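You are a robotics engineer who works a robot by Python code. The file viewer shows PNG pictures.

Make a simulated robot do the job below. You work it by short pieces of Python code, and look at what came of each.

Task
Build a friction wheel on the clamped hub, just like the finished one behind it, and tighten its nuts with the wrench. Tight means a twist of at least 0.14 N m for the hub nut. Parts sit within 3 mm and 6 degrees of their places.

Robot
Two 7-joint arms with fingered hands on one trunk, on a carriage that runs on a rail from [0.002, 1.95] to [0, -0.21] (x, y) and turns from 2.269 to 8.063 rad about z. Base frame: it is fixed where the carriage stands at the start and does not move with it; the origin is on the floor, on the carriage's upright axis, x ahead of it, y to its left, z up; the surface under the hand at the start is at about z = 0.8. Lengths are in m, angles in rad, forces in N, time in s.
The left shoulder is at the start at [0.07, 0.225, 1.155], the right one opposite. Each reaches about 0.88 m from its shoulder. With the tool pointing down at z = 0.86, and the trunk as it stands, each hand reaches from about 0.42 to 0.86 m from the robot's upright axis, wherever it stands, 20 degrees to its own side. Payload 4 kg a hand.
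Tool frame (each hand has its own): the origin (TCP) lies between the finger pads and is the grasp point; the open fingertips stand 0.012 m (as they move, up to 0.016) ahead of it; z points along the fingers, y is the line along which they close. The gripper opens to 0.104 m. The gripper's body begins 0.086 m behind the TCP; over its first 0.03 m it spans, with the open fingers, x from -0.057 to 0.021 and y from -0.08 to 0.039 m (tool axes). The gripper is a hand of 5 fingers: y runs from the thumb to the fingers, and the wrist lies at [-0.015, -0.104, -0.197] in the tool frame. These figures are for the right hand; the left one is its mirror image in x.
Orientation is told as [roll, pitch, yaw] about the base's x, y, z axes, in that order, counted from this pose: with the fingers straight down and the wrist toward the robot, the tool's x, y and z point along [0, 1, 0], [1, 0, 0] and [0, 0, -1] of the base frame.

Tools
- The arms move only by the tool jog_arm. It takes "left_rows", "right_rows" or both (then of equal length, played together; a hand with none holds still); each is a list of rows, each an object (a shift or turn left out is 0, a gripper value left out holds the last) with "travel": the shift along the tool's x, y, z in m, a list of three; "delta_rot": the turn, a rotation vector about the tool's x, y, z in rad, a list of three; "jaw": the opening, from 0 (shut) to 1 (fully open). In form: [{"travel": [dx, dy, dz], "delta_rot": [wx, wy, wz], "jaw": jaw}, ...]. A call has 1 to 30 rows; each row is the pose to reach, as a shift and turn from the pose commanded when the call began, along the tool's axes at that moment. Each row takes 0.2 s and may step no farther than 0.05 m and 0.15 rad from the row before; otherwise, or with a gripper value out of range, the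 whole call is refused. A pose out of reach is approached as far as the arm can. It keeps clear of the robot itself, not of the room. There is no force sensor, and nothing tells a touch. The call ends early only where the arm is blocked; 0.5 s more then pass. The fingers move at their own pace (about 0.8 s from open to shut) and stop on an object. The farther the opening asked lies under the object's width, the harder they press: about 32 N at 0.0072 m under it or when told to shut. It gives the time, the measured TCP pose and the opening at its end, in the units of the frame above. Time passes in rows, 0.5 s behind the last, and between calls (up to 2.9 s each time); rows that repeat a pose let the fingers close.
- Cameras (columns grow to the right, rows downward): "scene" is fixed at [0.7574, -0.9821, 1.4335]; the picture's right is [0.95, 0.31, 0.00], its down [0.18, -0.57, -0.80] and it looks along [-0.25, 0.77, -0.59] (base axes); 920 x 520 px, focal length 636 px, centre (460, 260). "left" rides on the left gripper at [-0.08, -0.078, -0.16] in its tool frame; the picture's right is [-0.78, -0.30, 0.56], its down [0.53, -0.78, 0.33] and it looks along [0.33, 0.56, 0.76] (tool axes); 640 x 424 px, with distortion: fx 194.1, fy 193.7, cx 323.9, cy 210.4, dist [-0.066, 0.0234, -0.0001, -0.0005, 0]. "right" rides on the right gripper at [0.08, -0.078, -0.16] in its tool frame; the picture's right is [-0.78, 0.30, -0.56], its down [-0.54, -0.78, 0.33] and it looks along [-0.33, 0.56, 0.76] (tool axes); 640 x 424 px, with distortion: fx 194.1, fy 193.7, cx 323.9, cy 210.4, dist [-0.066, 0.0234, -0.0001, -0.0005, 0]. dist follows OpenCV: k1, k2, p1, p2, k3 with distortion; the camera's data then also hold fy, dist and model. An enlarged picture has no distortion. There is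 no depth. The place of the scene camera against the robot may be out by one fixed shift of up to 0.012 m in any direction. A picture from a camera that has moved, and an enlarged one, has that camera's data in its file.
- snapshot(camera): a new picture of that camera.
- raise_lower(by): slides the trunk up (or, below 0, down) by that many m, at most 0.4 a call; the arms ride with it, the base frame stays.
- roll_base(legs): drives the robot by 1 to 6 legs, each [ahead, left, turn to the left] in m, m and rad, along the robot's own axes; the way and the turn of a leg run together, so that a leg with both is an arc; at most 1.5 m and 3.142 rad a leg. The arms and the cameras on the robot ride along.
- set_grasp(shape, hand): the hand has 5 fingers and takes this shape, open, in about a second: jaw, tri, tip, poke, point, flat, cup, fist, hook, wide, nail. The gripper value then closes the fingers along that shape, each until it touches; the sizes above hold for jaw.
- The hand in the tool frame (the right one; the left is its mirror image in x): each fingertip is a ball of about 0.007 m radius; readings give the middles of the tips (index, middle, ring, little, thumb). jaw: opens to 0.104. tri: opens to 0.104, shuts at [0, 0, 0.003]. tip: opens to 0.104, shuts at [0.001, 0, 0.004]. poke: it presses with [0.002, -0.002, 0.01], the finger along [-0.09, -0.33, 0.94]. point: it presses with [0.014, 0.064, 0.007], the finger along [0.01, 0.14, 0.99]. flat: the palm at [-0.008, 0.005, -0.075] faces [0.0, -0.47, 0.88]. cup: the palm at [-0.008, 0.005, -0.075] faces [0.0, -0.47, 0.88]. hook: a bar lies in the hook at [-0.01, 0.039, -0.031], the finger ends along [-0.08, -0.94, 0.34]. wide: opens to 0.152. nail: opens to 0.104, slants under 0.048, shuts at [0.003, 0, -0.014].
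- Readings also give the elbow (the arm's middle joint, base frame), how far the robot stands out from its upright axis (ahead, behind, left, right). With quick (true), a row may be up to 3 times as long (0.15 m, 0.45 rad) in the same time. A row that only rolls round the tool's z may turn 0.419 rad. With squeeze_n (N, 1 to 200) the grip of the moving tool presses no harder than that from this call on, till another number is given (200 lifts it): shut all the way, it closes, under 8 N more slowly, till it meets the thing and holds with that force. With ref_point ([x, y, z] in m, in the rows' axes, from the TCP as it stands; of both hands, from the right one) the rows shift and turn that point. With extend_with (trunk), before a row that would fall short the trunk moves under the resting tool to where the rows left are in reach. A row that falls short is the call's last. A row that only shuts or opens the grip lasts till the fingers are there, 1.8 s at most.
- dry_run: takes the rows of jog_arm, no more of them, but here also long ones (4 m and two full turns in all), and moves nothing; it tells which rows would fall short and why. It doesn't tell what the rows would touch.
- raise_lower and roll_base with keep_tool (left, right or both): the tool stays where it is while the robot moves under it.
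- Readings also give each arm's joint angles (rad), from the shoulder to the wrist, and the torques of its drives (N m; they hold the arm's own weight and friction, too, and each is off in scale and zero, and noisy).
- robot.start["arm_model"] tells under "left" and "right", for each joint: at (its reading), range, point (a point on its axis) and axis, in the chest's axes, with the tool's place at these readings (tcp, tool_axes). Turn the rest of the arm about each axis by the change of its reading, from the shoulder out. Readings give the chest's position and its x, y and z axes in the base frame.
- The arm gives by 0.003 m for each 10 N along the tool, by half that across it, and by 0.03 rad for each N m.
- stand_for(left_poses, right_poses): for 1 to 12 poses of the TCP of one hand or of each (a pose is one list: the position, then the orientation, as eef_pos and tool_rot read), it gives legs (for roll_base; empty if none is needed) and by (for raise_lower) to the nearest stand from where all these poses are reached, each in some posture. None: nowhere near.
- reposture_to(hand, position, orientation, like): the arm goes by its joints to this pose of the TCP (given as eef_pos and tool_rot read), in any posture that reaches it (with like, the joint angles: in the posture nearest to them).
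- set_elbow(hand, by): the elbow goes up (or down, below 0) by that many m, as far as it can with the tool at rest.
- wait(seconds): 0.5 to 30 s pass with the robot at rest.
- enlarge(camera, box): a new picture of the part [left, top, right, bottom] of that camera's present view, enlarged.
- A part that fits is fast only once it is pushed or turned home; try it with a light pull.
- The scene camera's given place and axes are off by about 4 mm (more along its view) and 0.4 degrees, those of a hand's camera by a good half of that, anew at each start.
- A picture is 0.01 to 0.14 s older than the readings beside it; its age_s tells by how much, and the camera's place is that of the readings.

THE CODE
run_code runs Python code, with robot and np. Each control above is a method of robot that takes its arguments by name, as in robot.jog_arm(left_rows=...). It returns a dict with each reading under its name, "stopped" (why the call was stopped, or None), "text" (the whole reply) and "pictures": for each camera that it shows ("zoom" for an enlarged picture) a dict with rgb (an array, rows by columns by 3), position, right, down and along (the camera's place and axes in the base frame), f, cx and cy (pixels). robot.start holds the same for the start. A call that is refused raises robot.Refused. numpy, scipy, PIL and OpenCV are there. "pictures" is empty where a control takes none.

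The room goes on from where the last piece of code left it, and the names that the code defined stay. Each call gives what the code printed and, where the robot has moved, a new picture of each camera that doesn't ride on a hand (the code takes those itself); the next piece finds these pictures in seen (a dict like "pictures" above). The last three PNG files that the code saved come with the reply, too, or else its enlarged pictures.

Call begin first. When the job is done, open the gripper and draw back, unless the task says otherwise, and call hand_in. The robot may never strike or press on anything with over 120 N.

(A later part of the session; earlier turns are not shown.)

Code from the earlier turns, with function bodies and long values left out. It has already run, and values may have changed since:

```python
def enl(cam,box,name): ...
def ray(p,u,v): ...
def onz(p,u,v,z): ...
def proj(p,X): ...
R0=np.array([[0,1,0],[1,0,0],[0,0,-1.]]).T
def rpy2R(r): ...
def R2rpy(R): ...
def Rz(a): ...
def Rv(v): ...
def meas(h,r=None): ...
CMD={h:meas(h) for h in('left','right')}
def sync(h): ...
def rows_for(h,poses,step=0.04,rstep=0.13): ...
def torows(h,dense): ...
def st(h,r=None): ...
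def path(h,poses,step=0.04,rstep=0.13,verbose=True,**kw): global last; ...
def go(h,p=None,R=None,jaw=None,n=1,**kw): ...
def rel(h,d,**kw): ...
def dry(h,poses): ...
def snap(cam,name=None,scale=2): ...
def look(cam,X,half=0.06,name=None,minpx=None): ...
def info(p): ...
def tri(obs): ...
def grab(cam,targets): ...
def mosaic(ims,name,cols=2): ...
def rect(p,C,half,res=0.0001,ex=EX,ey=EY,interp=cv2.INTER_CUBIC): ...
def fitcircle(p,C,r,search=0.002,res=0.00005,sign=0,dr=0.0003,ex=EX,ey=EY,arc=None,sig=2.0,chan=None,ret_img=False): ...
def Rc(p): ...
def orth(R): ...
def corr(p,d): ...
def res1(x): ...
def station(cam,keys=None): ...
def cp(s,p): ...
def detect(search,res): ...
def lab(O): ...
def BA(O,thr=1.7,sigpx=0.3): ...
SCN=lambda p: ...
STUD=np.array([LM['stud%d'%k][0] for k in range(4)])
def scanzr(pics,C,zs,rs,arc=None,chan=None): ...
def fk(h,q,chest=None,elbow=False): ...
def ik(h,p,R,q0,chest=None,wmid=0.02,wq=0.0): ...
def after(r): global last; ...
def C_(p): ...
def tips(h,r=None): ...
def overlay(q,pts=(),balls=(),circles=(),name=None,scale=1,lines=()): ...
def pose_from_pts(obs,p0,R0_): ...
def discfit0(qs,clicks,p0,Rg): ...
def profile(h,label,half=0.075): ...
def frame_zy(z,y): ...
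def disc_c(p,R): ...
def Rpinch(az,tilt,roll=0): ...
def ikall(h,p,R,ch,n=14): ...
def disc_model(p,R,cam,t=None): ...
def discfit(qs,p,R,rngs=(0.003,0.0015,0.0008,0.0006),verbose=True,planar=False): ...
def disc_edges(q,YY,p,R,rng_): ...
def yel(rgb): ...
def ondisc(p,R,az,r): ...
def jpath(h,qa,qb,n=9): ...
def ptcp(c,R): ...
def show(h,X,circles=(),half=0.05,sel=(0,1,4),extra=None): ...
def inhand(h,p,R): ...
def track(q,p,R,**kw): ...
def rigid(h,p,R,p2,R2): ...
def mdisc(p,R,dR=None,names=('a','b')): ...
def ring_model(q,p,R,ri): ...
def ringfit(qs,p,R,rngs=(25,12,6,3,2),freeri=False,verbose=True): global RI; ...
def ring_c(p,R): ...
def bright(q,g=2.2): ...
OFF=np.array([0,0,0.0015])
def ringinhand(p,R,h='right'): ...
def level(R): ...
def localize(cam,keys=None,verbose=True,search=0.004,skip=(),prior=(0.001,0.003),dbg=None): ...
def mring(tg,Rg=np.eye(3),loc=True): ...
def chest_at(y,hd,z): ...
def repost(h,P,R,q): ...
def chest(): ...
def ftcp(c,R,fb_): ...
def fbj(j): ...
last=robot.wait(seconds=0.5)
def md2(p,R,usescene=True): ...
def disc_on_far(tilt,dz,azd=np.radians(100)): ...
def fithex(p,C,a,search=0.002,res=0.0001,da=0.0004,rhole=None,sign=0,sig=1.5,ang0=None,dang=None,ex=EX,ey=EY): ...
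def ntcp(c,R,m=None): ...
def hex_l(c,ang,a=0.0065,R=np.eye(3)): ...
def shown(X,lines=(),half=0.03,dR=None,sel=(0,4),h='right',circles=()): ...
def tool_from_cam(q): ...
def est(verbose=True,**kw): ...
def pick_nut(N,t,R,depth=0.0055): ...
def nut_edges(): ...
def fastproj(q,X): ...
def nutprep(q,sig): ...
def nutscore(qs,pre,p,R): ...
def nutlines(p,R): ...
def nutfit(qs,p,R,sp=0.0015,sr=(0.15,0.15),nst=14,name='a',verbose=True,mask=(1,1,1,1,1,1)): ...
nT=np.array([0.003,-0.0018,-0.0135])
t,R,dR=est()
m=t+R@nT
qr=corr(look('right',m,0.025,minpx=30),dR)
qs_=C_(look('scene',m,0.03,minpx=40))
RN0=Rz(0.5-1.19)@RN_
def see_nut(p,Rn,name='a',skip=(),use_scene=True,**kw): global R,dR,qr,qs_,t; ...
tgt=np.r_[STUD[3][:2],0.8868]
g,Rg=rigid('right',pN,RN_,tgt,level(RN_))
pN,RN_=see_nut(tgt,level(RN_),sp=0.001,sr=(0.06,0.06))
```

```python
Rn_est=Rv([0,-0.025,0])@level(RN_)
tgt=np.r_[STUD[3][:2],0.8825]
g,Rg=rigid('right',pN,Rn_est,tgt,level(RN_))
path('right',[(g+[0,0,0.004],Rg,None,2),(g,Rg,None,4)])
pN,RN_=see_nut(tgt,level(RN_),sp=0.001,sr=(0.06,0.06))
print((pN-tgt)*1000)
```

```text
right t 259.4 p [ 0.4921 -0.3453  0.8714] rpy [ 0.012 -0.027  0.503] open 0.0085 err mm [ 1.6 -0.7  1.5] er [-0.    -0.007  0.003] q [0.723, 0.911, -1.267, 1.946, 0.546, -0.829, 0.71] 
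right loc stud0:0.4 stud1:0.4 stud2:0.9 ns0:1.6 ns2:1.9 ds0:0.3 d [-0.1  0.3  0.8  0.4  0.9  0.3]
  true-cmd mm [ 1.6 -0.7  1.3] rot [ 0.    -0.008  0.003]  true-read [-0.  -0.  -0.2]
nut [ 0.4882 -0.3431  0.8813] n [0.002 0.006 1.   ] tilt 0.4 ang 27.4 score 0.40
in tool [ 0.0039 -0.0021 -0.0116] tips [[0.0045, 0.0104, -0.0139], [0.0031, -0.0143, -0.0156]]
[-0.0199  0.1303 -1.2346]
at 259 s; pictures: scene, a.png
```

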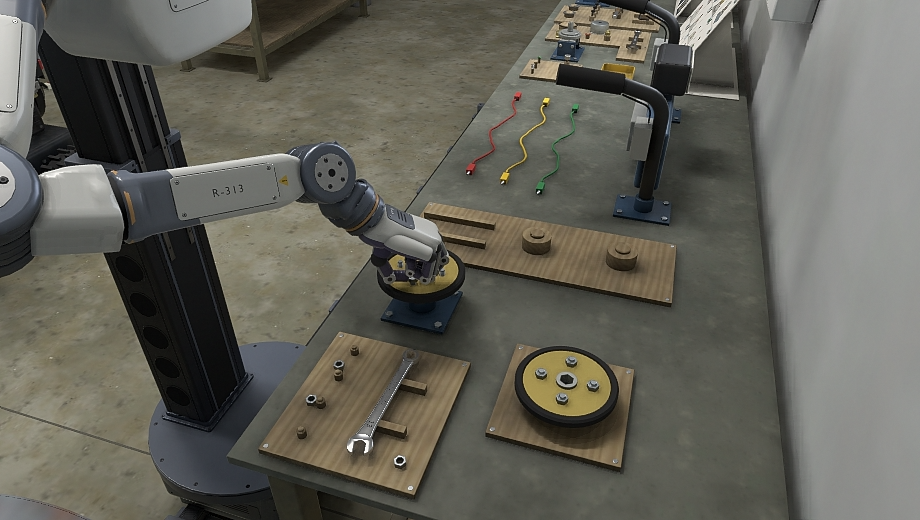

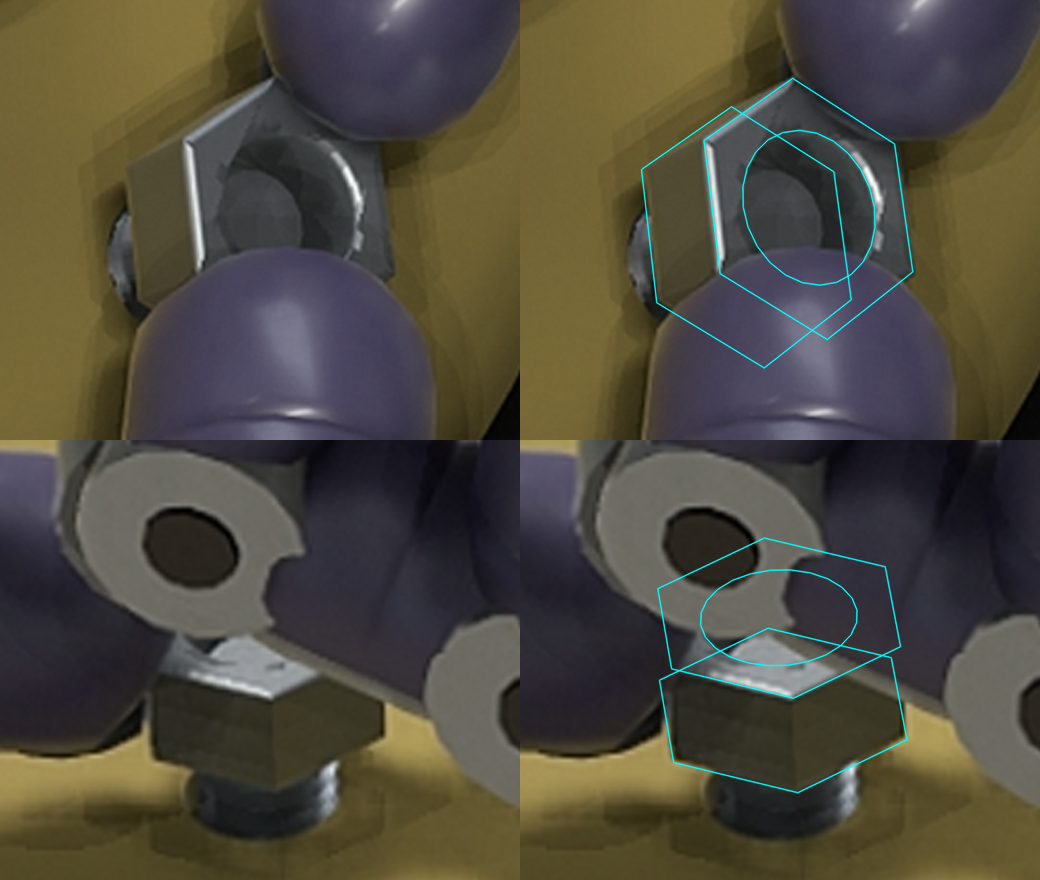

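```python
def spin_poses(c,ang,dz=0,t_true=None,n=None,h='right',jaw=None):
    tc,Rc_=CMD[h];tt=t if t_true is None else t_true;e=tc-tt
    n=n or max(1,int(np.ceil(abs(ang)/0.13)));P=[]
    for k in range(1,n+1):
        D=Rz(ang*k/n);P.append((c+D@(tt-c)+e+[0,0,dz*k/n],D@Rc_,jaw,1))
    return P
path('right',spin_poses(STUD[3],-1.0,-0.0012))
pN,RN_=see_nut(pN,Rz(-1.0)@level(RN_),sp=0.001,sr=(0.04,0.2))
print(last['right joints allow a turn about the tool\'s z of'] if 'right joints allow a turn about the tool\'s z of' in last else [k for k in last])
```

```text
right t 261.4 p [ 0.4889 -0.3473  0.8713] rpy [ 0.019 -0.027 -0.502] open 0.0092 err mm [ 1.9 -0.4  2.6] er [ 0.    -0.007 -0.001] q [0.543, 0.604, -1.098, 1.957, 0.077, -1.648, 1.567] 
right loc stud1:0.3 stud2:0.2 ns0:0.3 ns1:0.3 fs0:0.1 fs1:1.6 fs3:0.5 d [ 0.3  1.1 -0.1  7.2 -2.7 -6.4]
  true-cmd mm [ 1.5 -0.7  2.7] rot [-0.    -0.008  0.007]  true-read [-0.4 -0.3  0.1]
nut [ 0.4881 -0.3427  0.8824] n [ 0.014 -0.005  1.   ] tilt 0.9 ang 33.2 score 0.28
in tool [ 0.0044 -0.0024 -0.0125] tips [[0.0045, 0.0104, -0.0139], [0.0031, -0.0143, -0.0156]]
[0.524, -4.538]
at 261 s; pictures: scene, a.png
```

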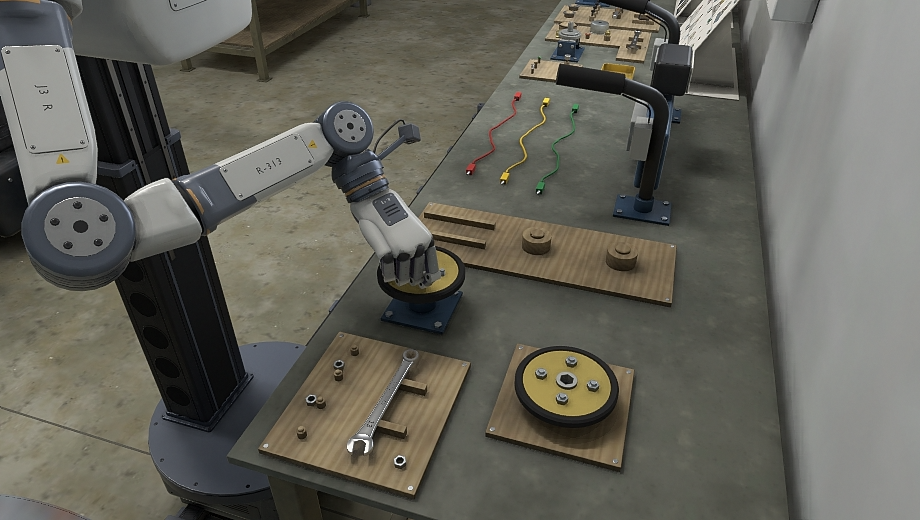

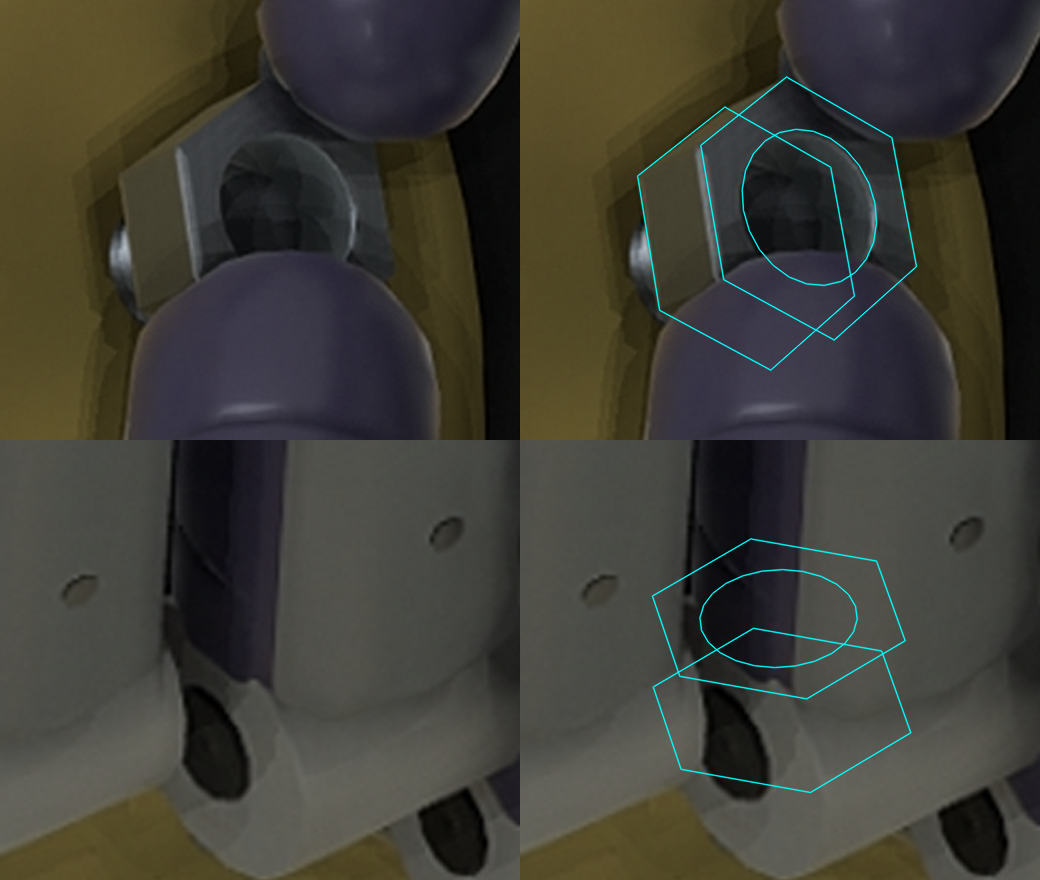

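```python
rel('right',[0,0,0.001])
go('right',jaw=0.28,n=2)
rel('right',[0,0,0.06],n=5)
go('right',R=Rz(0.0)@R0)
def stud_nut(k,z0=0.879,ang=None,name='a',cams=('scene',),dRr=None,verbose=True):
    qs=[]
    for c in cams:
        z=look(c,np.r_[STUD[k][:2],z0-0.002],0.018,minpx=40 if c=='scene' else 30)
        qs.append(C_(z) if c=='scene' else corr(z,dRr[c]))
    return qs
qs=stud_nut(3)
p3,R3=nutfit(qs,np.r_[STUD[3][:2],0.881],Rz(np.radians(33)),sp=0.001,sr=(0.01,0.4),mask=(0,0,1,0,0,1))
```

```text
right t 261.7 p [ 0.4888 -0.3473  0.8713] rpy [ 0.018 -0.028 -0.5  ] open 0.0092 err mm [ 1.8 -0.4  1.6] er [-0.001 -0.007  0.001] q [0.543, 0.602, -1.098, 1.955, 0.077, -1.649, 1.567] 
right t 263.3 p [ 0.4881 -0.3486  0.8703] rpy [ 0.017 -0.025 -0.499] open 0.0303 err mm [ 1.1 -1.7  0.6] er [-0.001 -0.004  0.001] q [0.541, 0.604, -1.1, 1.955, 0.077, -1.646, 1.566] 
right t 264.8 p [ 0.4873 -0.3485  0.9328] rpy [ 0.017 -0.025 -0.499] open 0.0303 err mm [ 0.3 -1.6  3.1] er [-0.001 -0.004  0.001] q [0.614, 0.614, -1.045, 2.073, 0.162, -1.791, 1.52] 
right t 266.1 p [ 0.4871 -0.3475  0.9319] rpy [ 0.001 -0.004  0.008] open 0.0303 err mm [ 0.1 -0.6  2.2] er [ 0.001 -0.004  0.008] q [0.658, 0.798, -1.08, 2.117, 0.358, -1.396, 1.147] 
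nut [ 0.4882 -0.3433  0.8813] n [0. 0. 1.] tilt 0.0 ang 31.4 score 0.49
at 266 s; pictures: scene, a.png
```

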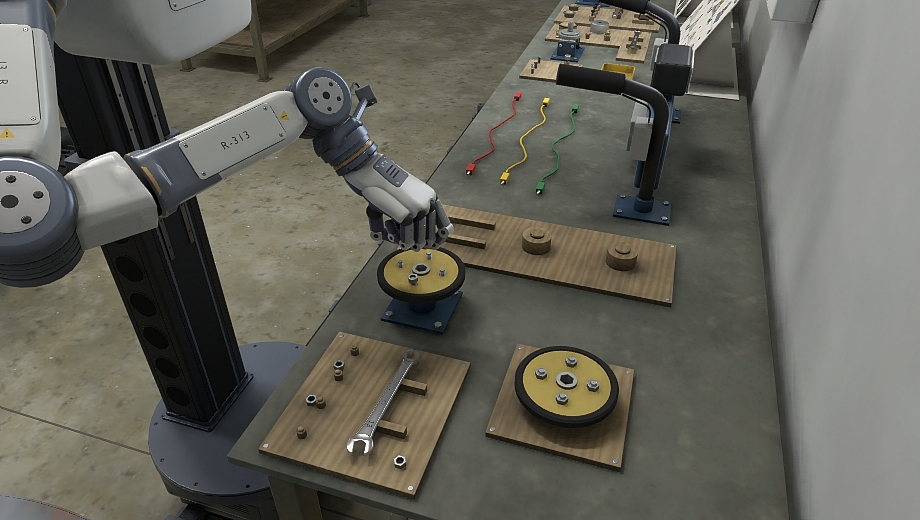

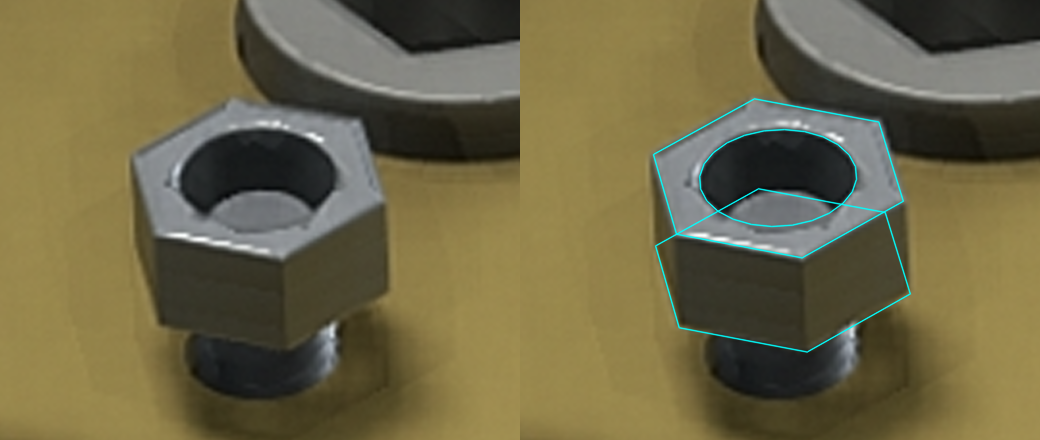

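```python
rel('right',[0,0,0.02],n=2)
after(robot.set_grasp(shape='tip',hand='right'))
for j in (0.25,0.1):
    go('right',jaw=j,n=2,verbose=False)
    print(j,last['right_opening'],last['right_fingertips'])
go('right',jaw=0.22,n=2,verbose=False)
print(last['right_opening'],last['right_fingertips'])
t,R,dR=est(skip=('stud3',))
z=look('scene',t+[0,0,0.01],0.06,'a')
z=look('right',t,0.05,'b')
```

```text
right t 266.9 p [ 0.4866 -0.3469  0.9505] rpy [ 0.001 -0.003  0.005] open 0.0303 err mm [-0.4  0.   0.8] er [ 0.001 -0.003  0.005] q [0.682, 0.801, -1.056, 2.149, 0.396, -1.442, 1.138] 
0.25 0.0246 [[-0.0005, 0.0202, 0.0039], [-0.0078, -0.004, -0.0467], [-0.0256, -0.0078, -0.0552], [-0.0355, -0.0078, -0.0617], [0.0006, -0.0213, 0.003]]
0.1 0.0101 [[0.0014, 0.0092, 0.0037], [-0.0075, -0.004, -0.0516], [-0.0258, -0.0073, -0.0601], [-0.0362, -0.0087, -0.0669], [-0.0004, -0.0098, 0.0013]]
0.0231 [[-0.0003, 0.0194, 0.0036], [-0.0083, -0.0041, -0.0468], [-0.0253, -0.007, -0.0549], [-0.0369, -0.0079, -0.0621], [0.0003, -0.0186, 0.0028]]
right loc stud0:0.1 stud1:0.2 stud2:0.4 ns0:0.7 ns3:1.0 fs0:0.5 fs1:0.7 d [ 0.6  1.3  0.1  2.4 -1.2  1.6]
  true-cmd mm [ 1.3 -0.7 -0.1] rot [ 0.002 -0.001 -0.001]  true-read [ 1.3 -0.8 -0.1]
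at 273 s; pictures: scene, a.png, b.png
```

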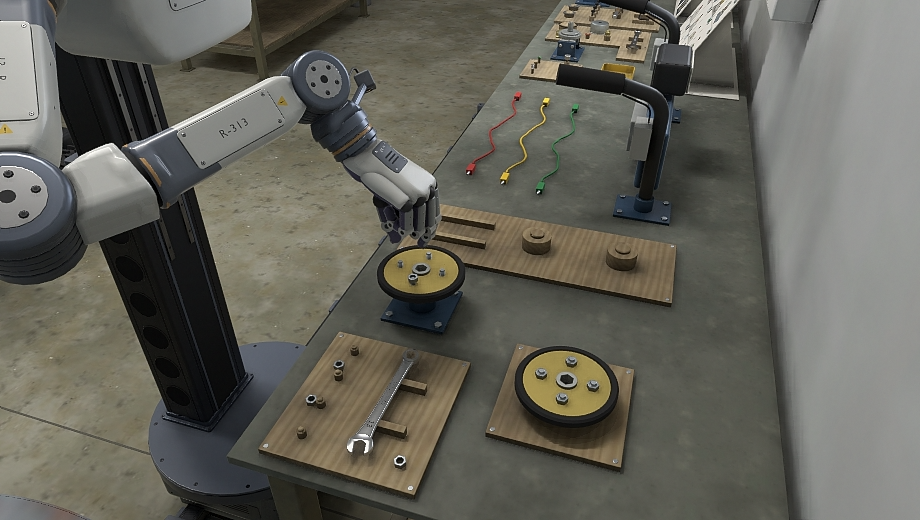

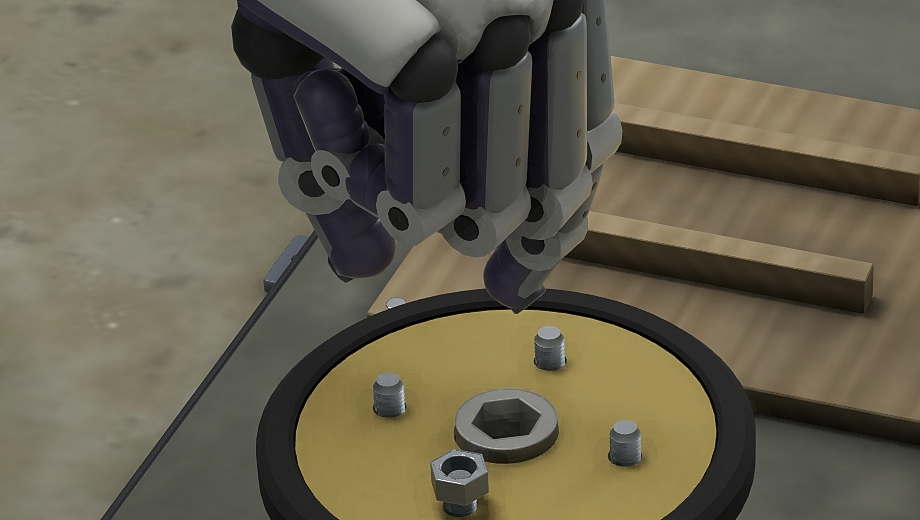

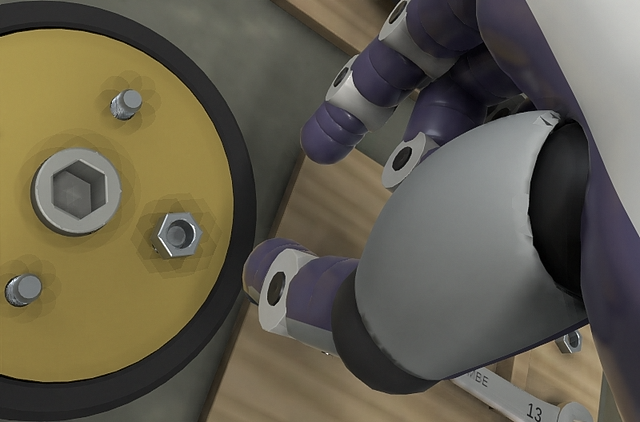

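```python
midT=np.array([0.0005,0.0,0.003])
def tcp_for(c,yaw,m=None): 
    Rg=Rz(yaw)@R0; return np.array(c)+OFF-Rg@(midT if m is None else m),Rg
P=[tcp_for(np.r_[STUD[3][:2],0.90],y) for y in np.arange(0.3,3.7,0.3)]
print(dry('right',[(p,R_,None) for p,R_ in P]))
q=np.array(last['right_joint angles'])
for y in np.r_[np.arange(0,3.7,0.3)]:
    p,R_=tcp_for(np.r_[STUD[3][:2],0.885],y)
    out=ik('right',p,R_,q,chest()); q=out[0] if isinstance(out,tuple) else out
    print(round(y,1),np.round(q,2),out[1:] if isinstance(out,tuple) else '')
```

```text
right hand would fall short: row 11, 12 (row 11: joint 6, 7 at its end (1 is at the shoulder); short by 0.002 m and 1.152 rad; another posture of the arm reaches the last pose; with extend_with the robot looks for a place from which the rows are in reach)
right fingertips at the last pose, as now bent (base frame): [[0.473, -0.351, 0.901], [0.49, -0.334, 0.952], [0.485, -0.317, 0.96], [0.48, -0.306, 0.967], [0.507, -0.335, 0.902]]
0.0 [ 0.66  0.79 -1.19  2.03  0.29 -1.31  1.22] (np.float64(6.875492146818089e-05), np.float64(0.47851654182071623))
0.3 [ 0.61  0.84 -1.1   2.02  0.43 -1.09  0.86] (np.float64(4.322600700953726e-05), np.float64(0.4945827024984135))
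0.6 [ 0.59  0.87 -1.03  1.97  0.68 -0.93  0.43] (np.float64(2.77731881036212e-05), np.float64(0.5472336520544818))
0.9 [ 0.61  0.87 -1.01  1.88  1.   -0.87 -0.06] (np.float64(1.419169458525443e-05), np.float64(0.6304191994756838))
1.2 [ 0.66  0.85 -1.01  1.78  1.3  -0.93 -0.53] (np.float64(8.451960948103907e-06), np.float64(0.7358174597325422))
1.5 [ 0.74  0.81 -1.05  1.66  1.52 -1.06 -0.92] (np.float64(2.111598104669611e-05), np.float64(0.8543676608950106))
1.8 [ 0.85  0.75 -1.14  1.54  1.68 -1.2  -1.25] (np.float64(3.853130976649891e-05), np.float64(0.8087623316020289))
2.1 [ 0.97  0.69 -1.27  1.42  1.79 -1.33 -1.53] (np.float64(6.169649835604026e-05), np.float64(0.6730595725537156))
2.4 [ 1.08  0.61 -1.41  1.32  1.86 -1.46 -1.79] (np.float64(9.286467810402642e-05), np.float64(0.5499609533279621))
2.7 [ 1.17  0.53 -1.55  1.24  1.89 -1.56 -2.04] (np.float64(0.00013202972269512622), np.float64(0.44476375782015776))
3.0 [ 1.24  0.45 -1.68  1.2   1.89 -1.64 -2.27] (np.float64(0.00017644087853660068), np.float64(0.3629878839751075))
3.3 [ 1.3   0.39 -1.78  1.19  1.85 -1.7  -2.49] (np.float64(0.00022149532466677054), np.float64(0.30832412784320495))
3.6 [ 1.35  0.34 -1.88  1.23  1.78 -1.73 -2.69] (np.float64(0.0002640940904709507), np.float64(0.2816802244530281))
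at 273 s; pictures: scene
```

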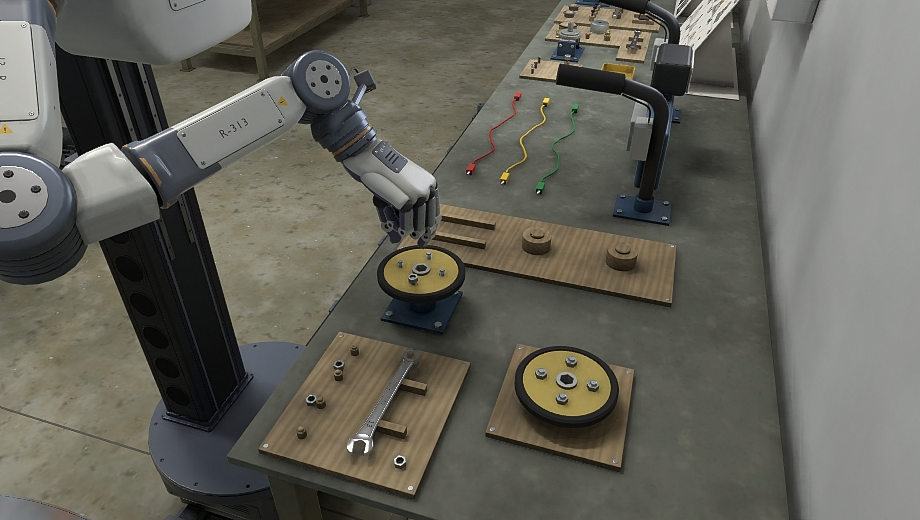

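```python
def yaw_of(R_): return np.arctan2(R_[1,1],R_[0,1])
def arc(c,y0,y1,dz=0,e=np.zeros(3),jaw=None,dy=0.135,m=None):
    n=max(1,int(np.ceil(abs(y1-y0)/dy)));P=[]
    for k in range(1,n+1):
        p,R_=tcp_for(np.array(c)+[0,0,dz*k/n],y0+(y1-y0)*k/n,m);P.append((p+e,R_,jaw,1))
    return P
def run_arc(c,y0,y1,dz=0,e=np.zeros(3),**kw):
    ym=(y0+y1)/2;c=np.array(c)
    ok=path('right',arc(c,y0,ym,dz/2,e),rstep=0.145,verbose=False,**kw)
    return ok and path('right',arc(c+[0,0,dz/2],ym,y1,dz/2,e),rstep=0.145,verbose=False,**kw)
c=np.r_[STUD[3][:2],0.895]
p,R_=tcp_for(c,0.0);go('right',p,R_,n=5)
for y0,y1 in ((0,1.3),(1.3,2.642)):
    path('right',arc(c,y0,y1),rstep=0.145)
    t,R,dR=est(skip=('stud3',))
print(t+R@midT-c)
z=look('scene',t,0.05,'a')
```

```text
right t 274.4 p [ 0.4905 -0.3439  0.8984] rpy [ 0.     0.    -0.003] open 0.0231 err mm [ 2.3 -0.1 -1.1] er [-0.    -0.    -0.003] q [0.607, 0.764, -1.094, 2.047, 0.293, -1.342, 1.157] 
right t 276.9 p [ 0.4915 -0.3437  0.8997] rpy [-0.001  0.     1.303] open 0.0231 err mm [ 2.8 -0.3  0.2] er [-0.    -0.001  0.003] q [0.915, 0.906, -1.311, 1.752, 1.503, -0.822, -0.635] 
right loc stud0:0.1 stud1:0.1 ns0:0.4 ns1:0.5 fs0:0.6 fs3:0.0 ds0:2.4 d [-0.1 -0.  -0.6  0.6 -1.4 -0.4]
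  true-cmd mm [ 0.7 -0.3 -0.3] rot [-0.002 -0.001  0.002]  true-read [-2.1 -0.  -0.5]
right t 279.3 p [ 0.4899 -0.3429  0.8992] rpy [-0.004  0.004  2.643] open 0.0231 err mm [ 1.5 -0.1 -0.3] er [ 0.002 -0.005  0.001] q [1.096, 0.548, -1.388, 1.271, 1.806, -1.62, -1.96] 
right loc ns0:0.1 ns1:0.1 fs0:0.0 d [ 0.2 -0.4  0.6 -1.1  2.5  2.6]
  true-cmd mm [ 0.6 -0.6  0.7] rot [ 0.003 -0.004 -0.004]  true-read [-0.9 -0.5  1. ]
[ 0.0006 -0.0006  0.0007]
at 279 s; pictures: scene, a.png
```

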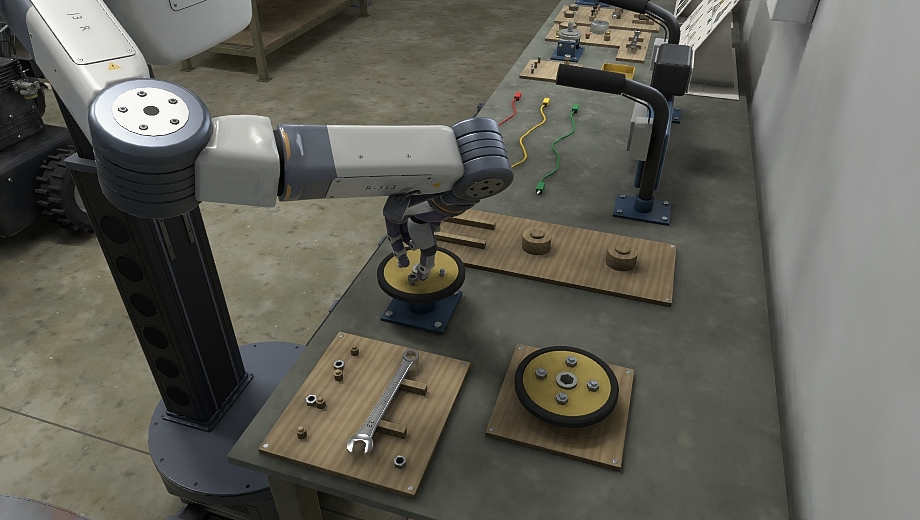

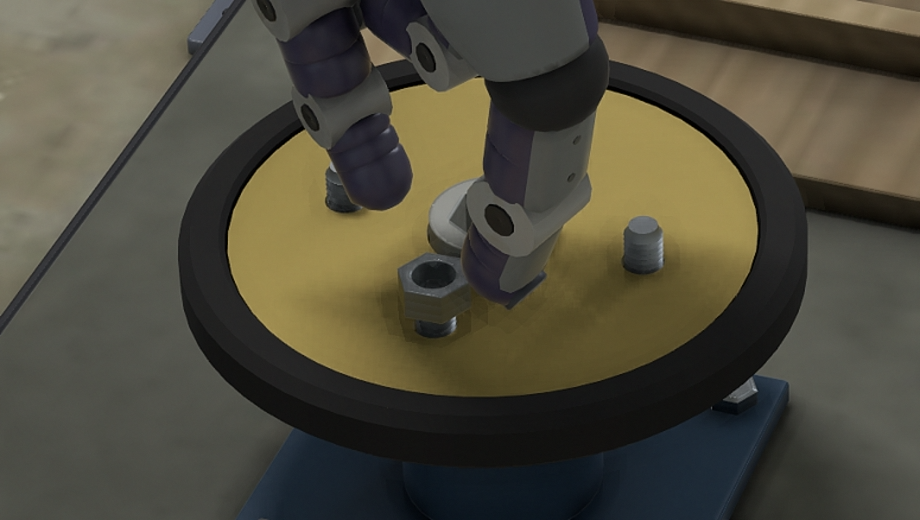

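```python
E3=np.array([-0.0009,0.0005,-0.0003])
def stroke(k,zc,y0,ang=np.pi,e=E3,sq=4,dz=-0.0006,pics=False,back=None,jo=0.22):
    c=np.r_[STUD[k][:2],zc];p,R_=tcp_for(c,y0)
    if not path('right',[(p+e,R_,None,3),(p+e,R_,0.0,1)],squeeze_n=sq,verbose=False): return False
    o0=last['right_opening'];ims=[]
    if pics: ims.append(look('scene',c,0.025,minpx=40)['rgb']);ims.append(look('right',c,0.025,minpx=30)['rgb'])
    if not run_arc(c,y0,y0-ang,dz,e): return False
    o1=last['right_opening'];tp=np.array(last['right_fingertips'])[[0,4]]
    if pics: ims.append(look('right',c,0.025,minpx=30)['rgb'])
    tc,Rc_=CMD['right']
    path('right',[(tc,Rc_,jo,1),(tc+[0,0,0.012-dz],Rc_,None,2)],verbose=False)
    print('open %.4f -> %.4f'%(o0,o1),tp.tolist())
    ok=run_arc(c+[0,0,0.012],y0-ang,y0 if back is None else back,0,e)
    if pics: mosaic(ims,'b',2)
    return ok
def meas_nut(k,z0,ang0=0.5,name='a',sa=0.4):
    qs=stud_nut(k,z0)
    p_,R_=nutfit(qs,np.r_[STUD[k][:2],z0],Rz(ang0),sp=0.001,sr=(0.01,sa),mask=(0,0,1,0,0,1),name=name,nst=6)
    return p_[2],np.arctan2(R_[1,0],R_[0,0])%(np.pi/3)
stroke(3,0.8805,2.642,pics=True)
z3,a3=meas_nut(3,0.8807)
```

```text
open 0.0076 -> 0.0072 [[0.0016, 0.0114, 0.0036], [-0.0002, -0.0121, 0.0026]]
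nut [ 0.4882 -0.3433  0.8807] n [0. 0. 1.] tilt 0.0 ang 36.7 score 0.31
at 295 s; pictures: scene, b.png, a.png
```

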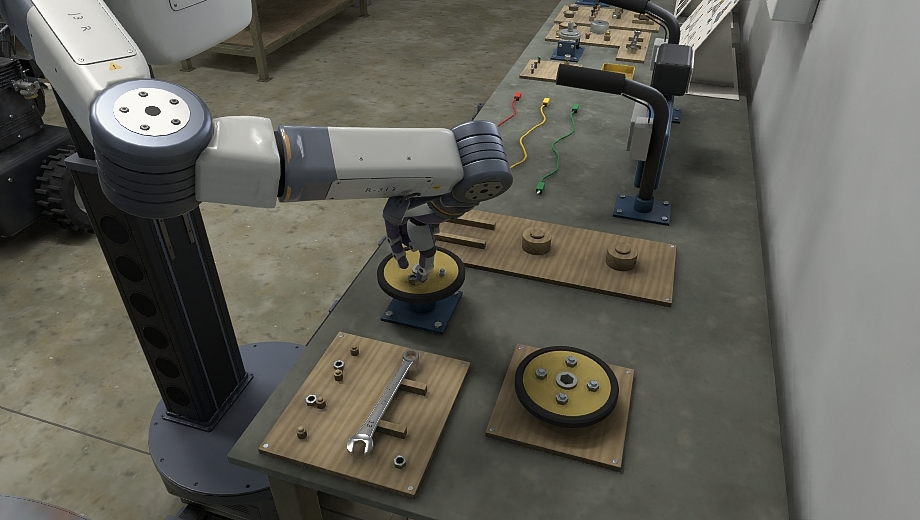

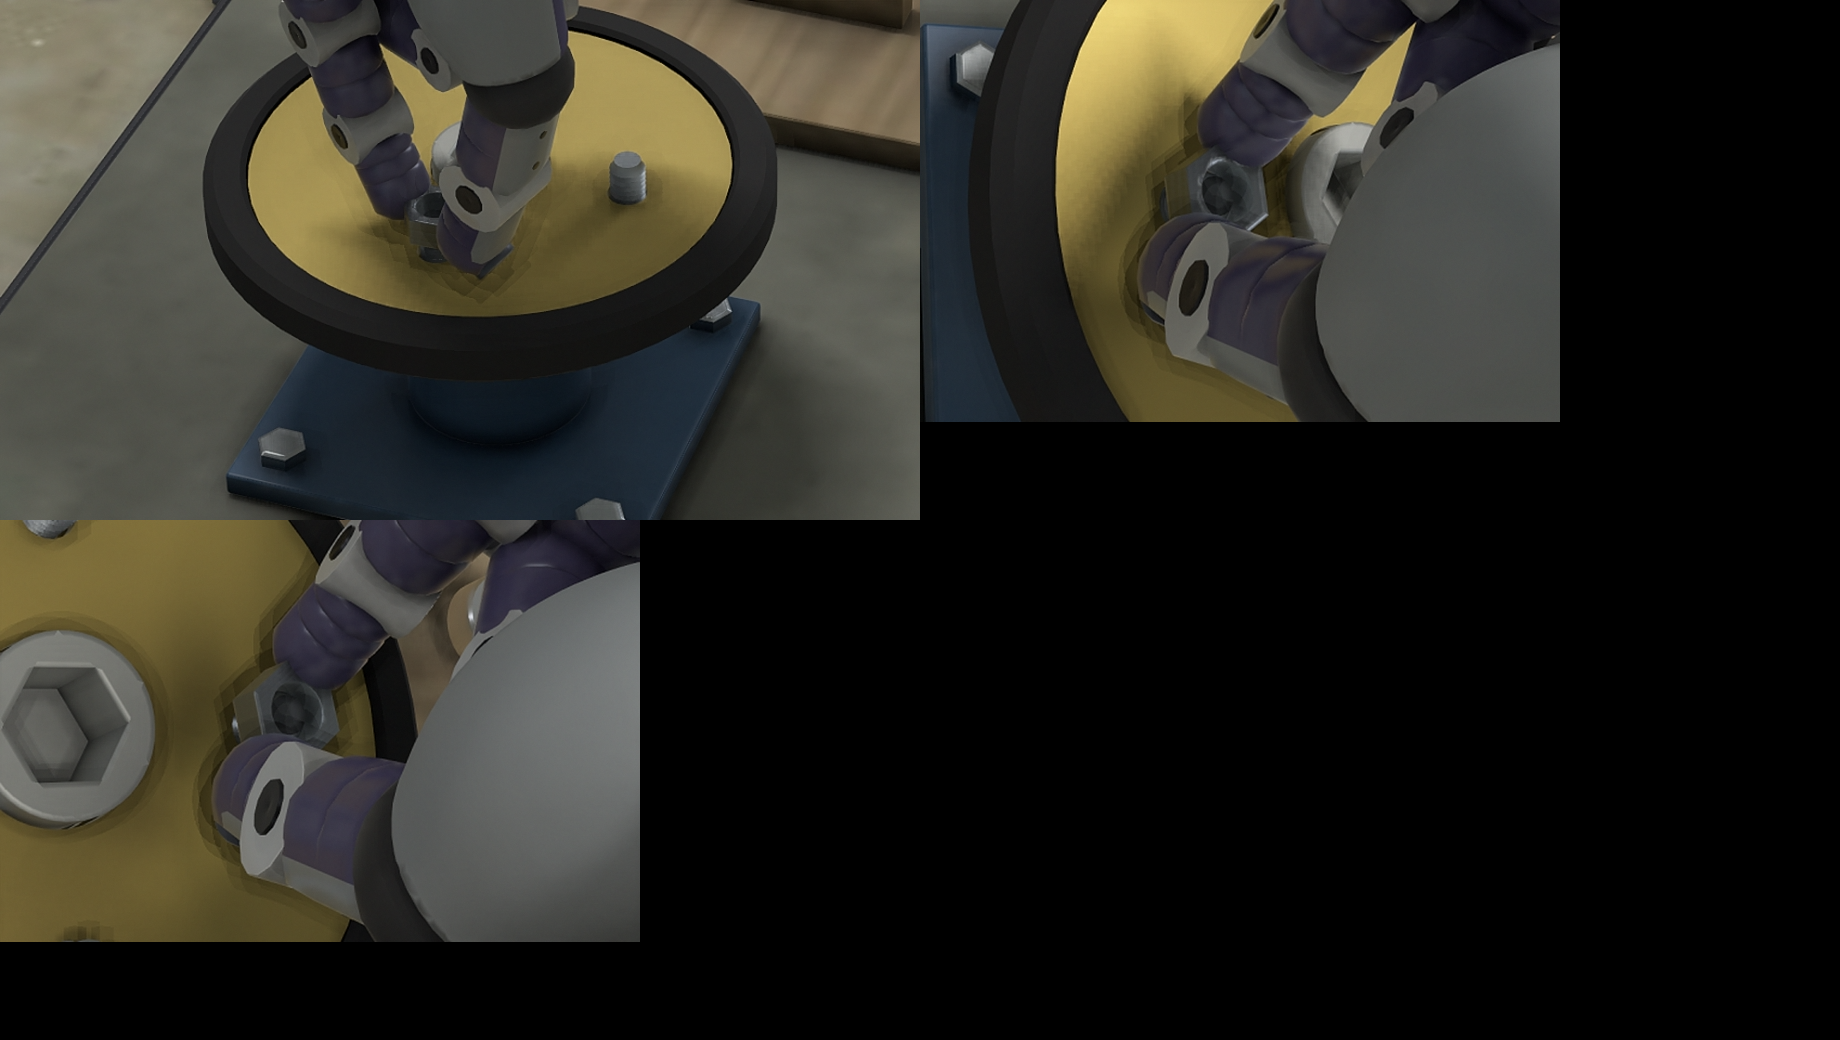

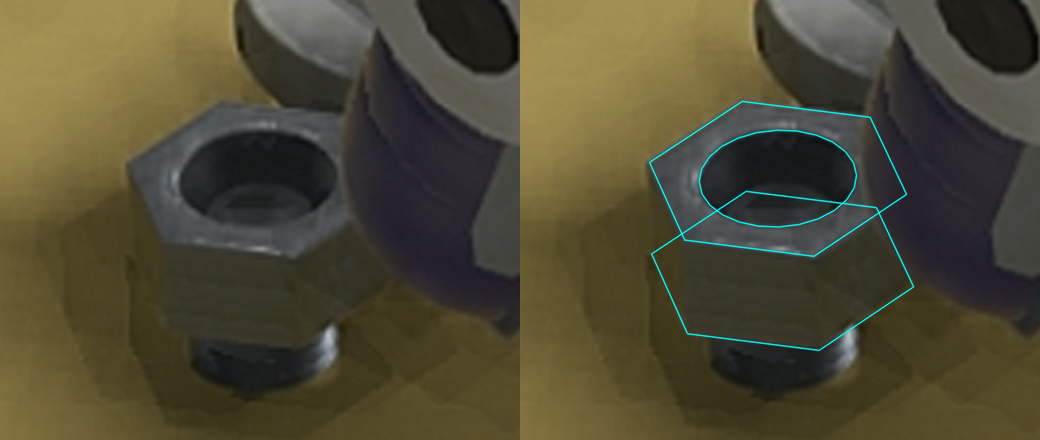

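```python
def start_yaw(a,lo=2.25):
    return lo+(a-lo)%(np.pi/3)
def run_nut(k,z,a,n,e=E3,zmin=0.8792,lo=2.2,ycur=None,**kw):
    hist=[]
    for i in range(n):
        y0=start_yaw(a,lo);ang=min(np.pi,y0+0.8)
        yc=yaw_of(CMD['right'][1])%(2*np.pi)
        if abs(yc-y0)>0.01:
            zc=CMD['right'][0][2]-OFF[2]-midT[2]-e[2]
            path('right',arc(np.r_[STUD[k][:2],zc],yc,y0,0,e),rstep=0.145,verbose=False)
        zc=max(z-0.0005,zmin)
        if not stroke(k,zc,y0,ang,e=e,dz=-min(0.0006,zc-zmin),back=2.64,**kw): print('stroke failed');break
        z2,a2=meas_nut(k,z-0.0005,a-ang,sa=0.25)
        print('  stroke',i,'dz %.2f'%((z2-z)*1000),'slip deg %.1f'%np.degrees((a2-(a-ang)+np.pi/6)%(np.pi/3)-np.pi/6))
        done=z-z2<0.0003 and z2<0.8762
        z,a=z2,a2
        if done: break
    return z,a
import time;t0=time.time()
z3,a3=run_nut(3,z3,a3,4)
print(time.time()-t0)
```

```text
open 0.0058 -> 0.0067 [[0.0013, 0.0109, 0.0051], [-0.0002, -0.0134, 0.0032]]
nut [ 0.4882 -0.3433  0.88  ] n [0. 0. 1.] tilt 0.0 ang 43.7 score 0.33
  stroke 0 dz -0.63 slip deg 7.0
open 0.0087 -> 0.0076 [[0.0006, 0.0105, 0.0031], [-0.0001, -0.0129, 0.0029]]
nut [ 0.4882 -0.3433  0.8794] n [0. 0. 1.] tilt 0.0 ang 49.9 score 0.30
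  stroke 1 dz -0.60 slip deg 6.2
open 0.0030 -> 0.0023 [[0.0014, 0.0114, 0.0052], [-0.0001, -0.0119, 0.0041]]
nut [ 0.4882 -0.3433  0.8788] n [0. 0. 1.] tilt 0.0 ang 54.2 score 0.29
  stroke 2 dz -0.61 slip deg 4.3
open 0.0097 -> 0.0106 [[0.0017, 0.0105, 0.0044], [0.0004, -0.0121, 0.0021]]
nut [ 0.4882 -0.3433  0.8782] n [0. 0. 1.] tilt 0.0 ang 2.0 score 0.32
  stroke 3 dz -0.61 slip deg 7.8
88.43750548362732
at 359 s; pictures: scene, a.png
```

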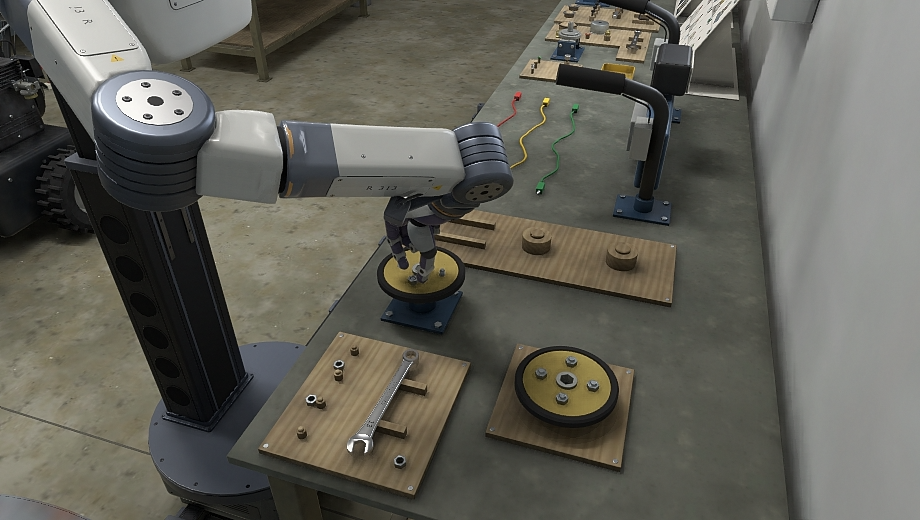

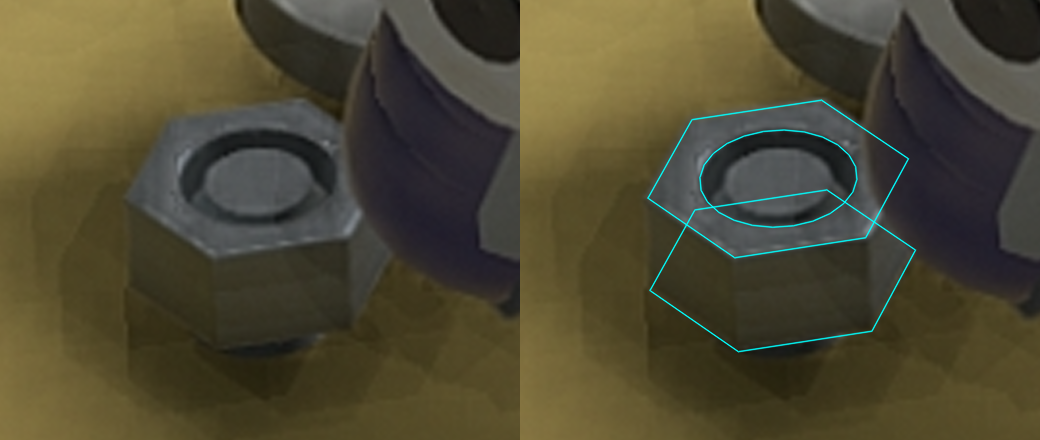

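```python
z3,a3=run_nut(3,z3,a3,3,pics=True)
```

```text
open 0.0084 -> 0.0097 [[0.0008, 0.0103, 0.0042], [0.0, -0.0118, 0.0031]]
nut [ 0.4882 -0.3433  0.8777] n [0. 0. 1.] tilt 0.0 ang 12.7 score 0.33
  stroke 0 dz -0.54 slip deg 10.7
open 0.0100 -> 0.0059 [[0.0026, 0.0037, 0.003], [-0.0003, -0.0082, 0.0019]]
nut [ 0.4882 -0.3433  0.8773] n [0. 0. 1.] tilt 0.0 ang 12.4 score 0.32
  stroke 1 dz -0.41 slip deg -1.7
open 0.0068 -> 0.0058 [[0.0021, 0.0046, 0.0026], [-0.0003, -0.0065, 0.0029]]
nut [ 0.4882 -0.3433  0.877 ] n [0. 0. 1.] tilt 0.0 ang 31.7 score 0.26
  stroke 2 dz -0.31 slip deg 17.5
at 408 s; pictures: scene, b.png, a.png
```

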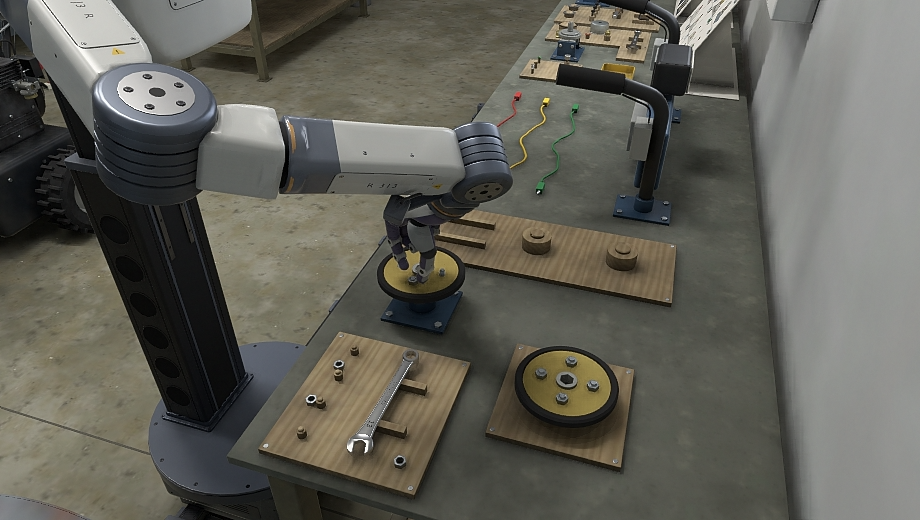

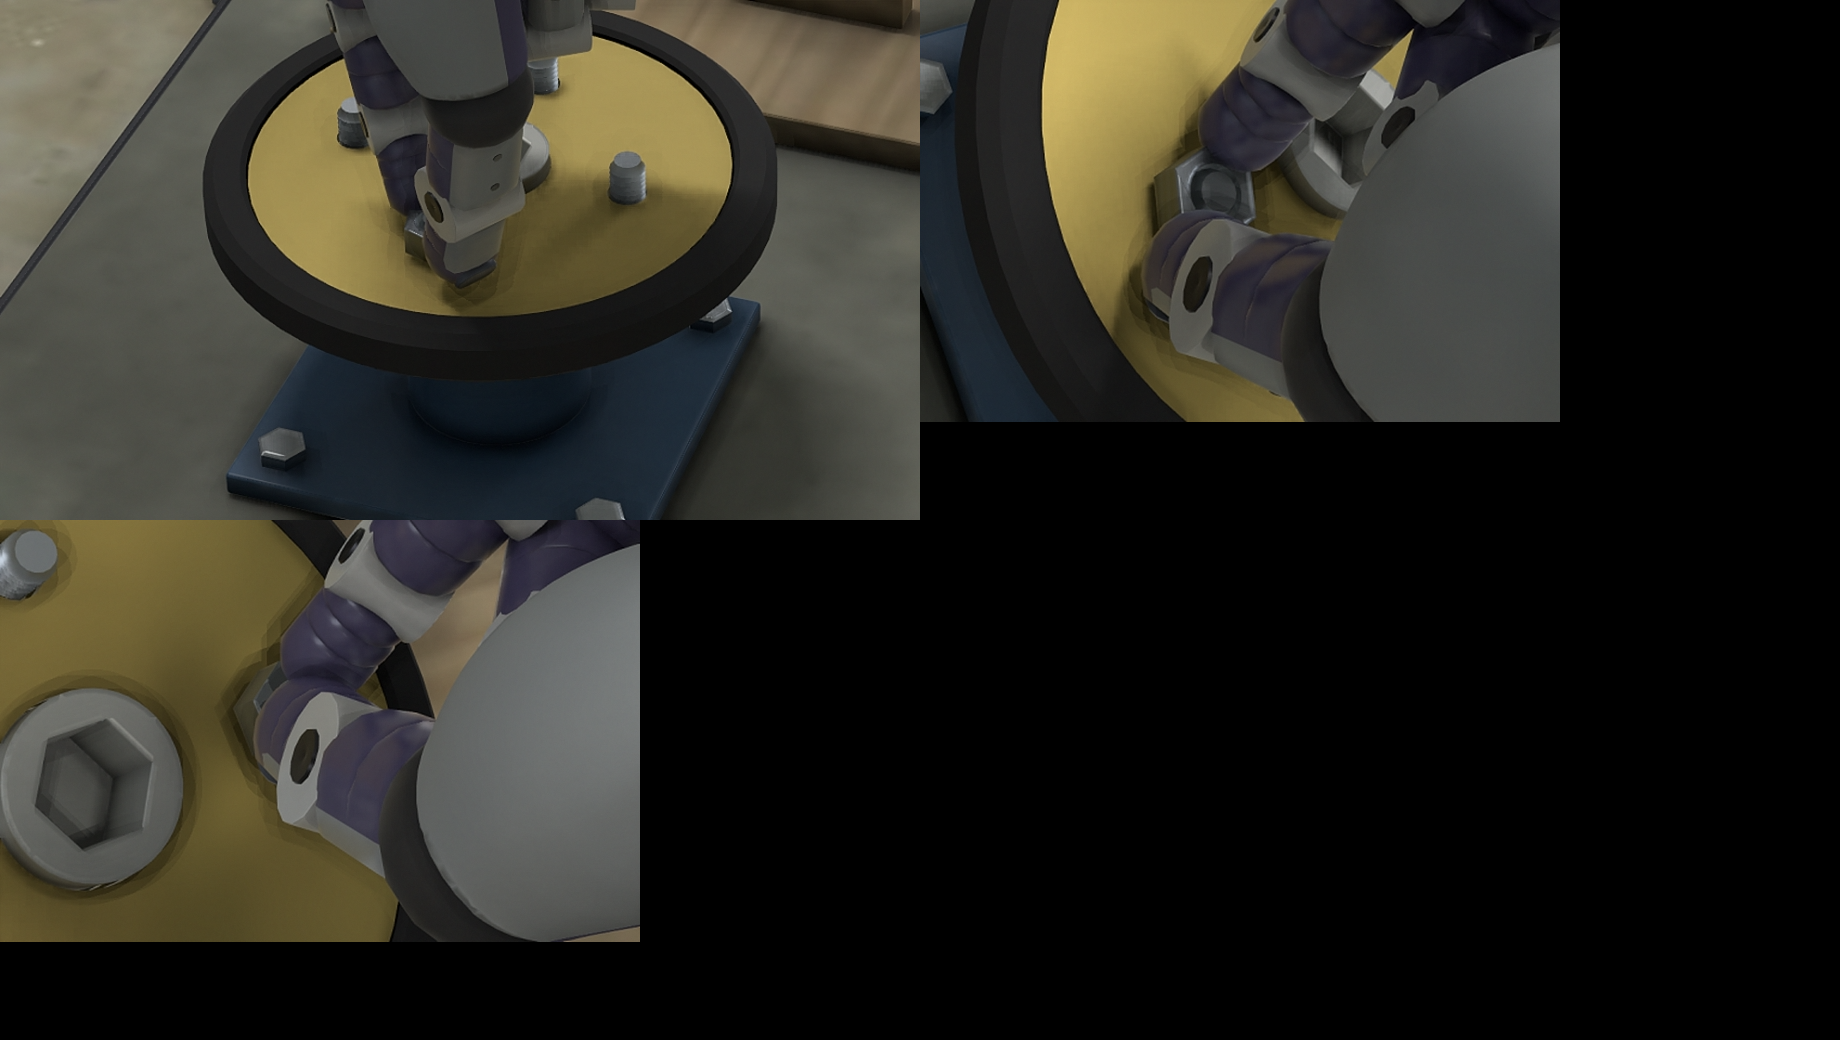

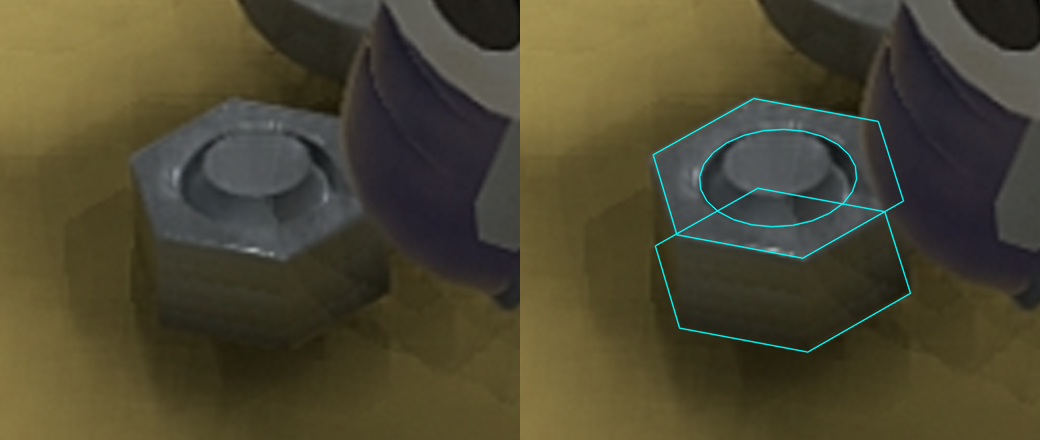

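```python
y0=start_yaw(a3,2.2);print(y0)
c=np.r_[STUD[3][:2],0.8767];p,R_=tcp_for(c,y0)
path('right',[(p+E3+[0,0,0.006],R_,0.2,2),(p+E3,R_,None,3),(p+E3,R_,0.0,1)],squeeze_n=4)
t,R,dR=est(skip=('stud3',))
T=t+np.array(last['right_fingertips'])@R.T;print(T[[0,4]])
q=C_(look('scene',c,0.02,minpx=40));q2=corr(look('right',c,0.025,minpx=30),dR)
mosaic([overlay(q,pts=[np.r_[T[i][:2],0.869] for i in (0,4)],balls=[(T[0],0.007),(T[4],0.008)]),overlay(q2,pts=[np.r_[T[i][:2],0.869] for i in (0,4)],balls=[(T[0],0.007),(T[4],0.008)])],'a',1)
```

```text
2.647866572300689
right t 410.8 p [ 0.4887 -0.3415  0.8831] rpy [ 0.001 -0.004  2.648] open 0.0055 err mm [1.2 0.8 2.2] er [0.001 0.004 0.   ] q [1.134, 0.531, -1.508, 1.223, 1.869, -1.553, -2.009] 
right loc ns0:0.0 ns1:0.0 d [-0.7  0.9 -1.  -2.7 -2.1 -0.3]
  true-cmd mm [-0.7 -0.4  1.8] rot [ 0.     0.001 -0.   ]  true-read [-1.8 -1.3 -0.4]
[[ 0.4763 -0.3388  0.8763]
 [ 0.4989 -0.3494  0.8782]]
at 411 s; pictures: scene, a.png
```

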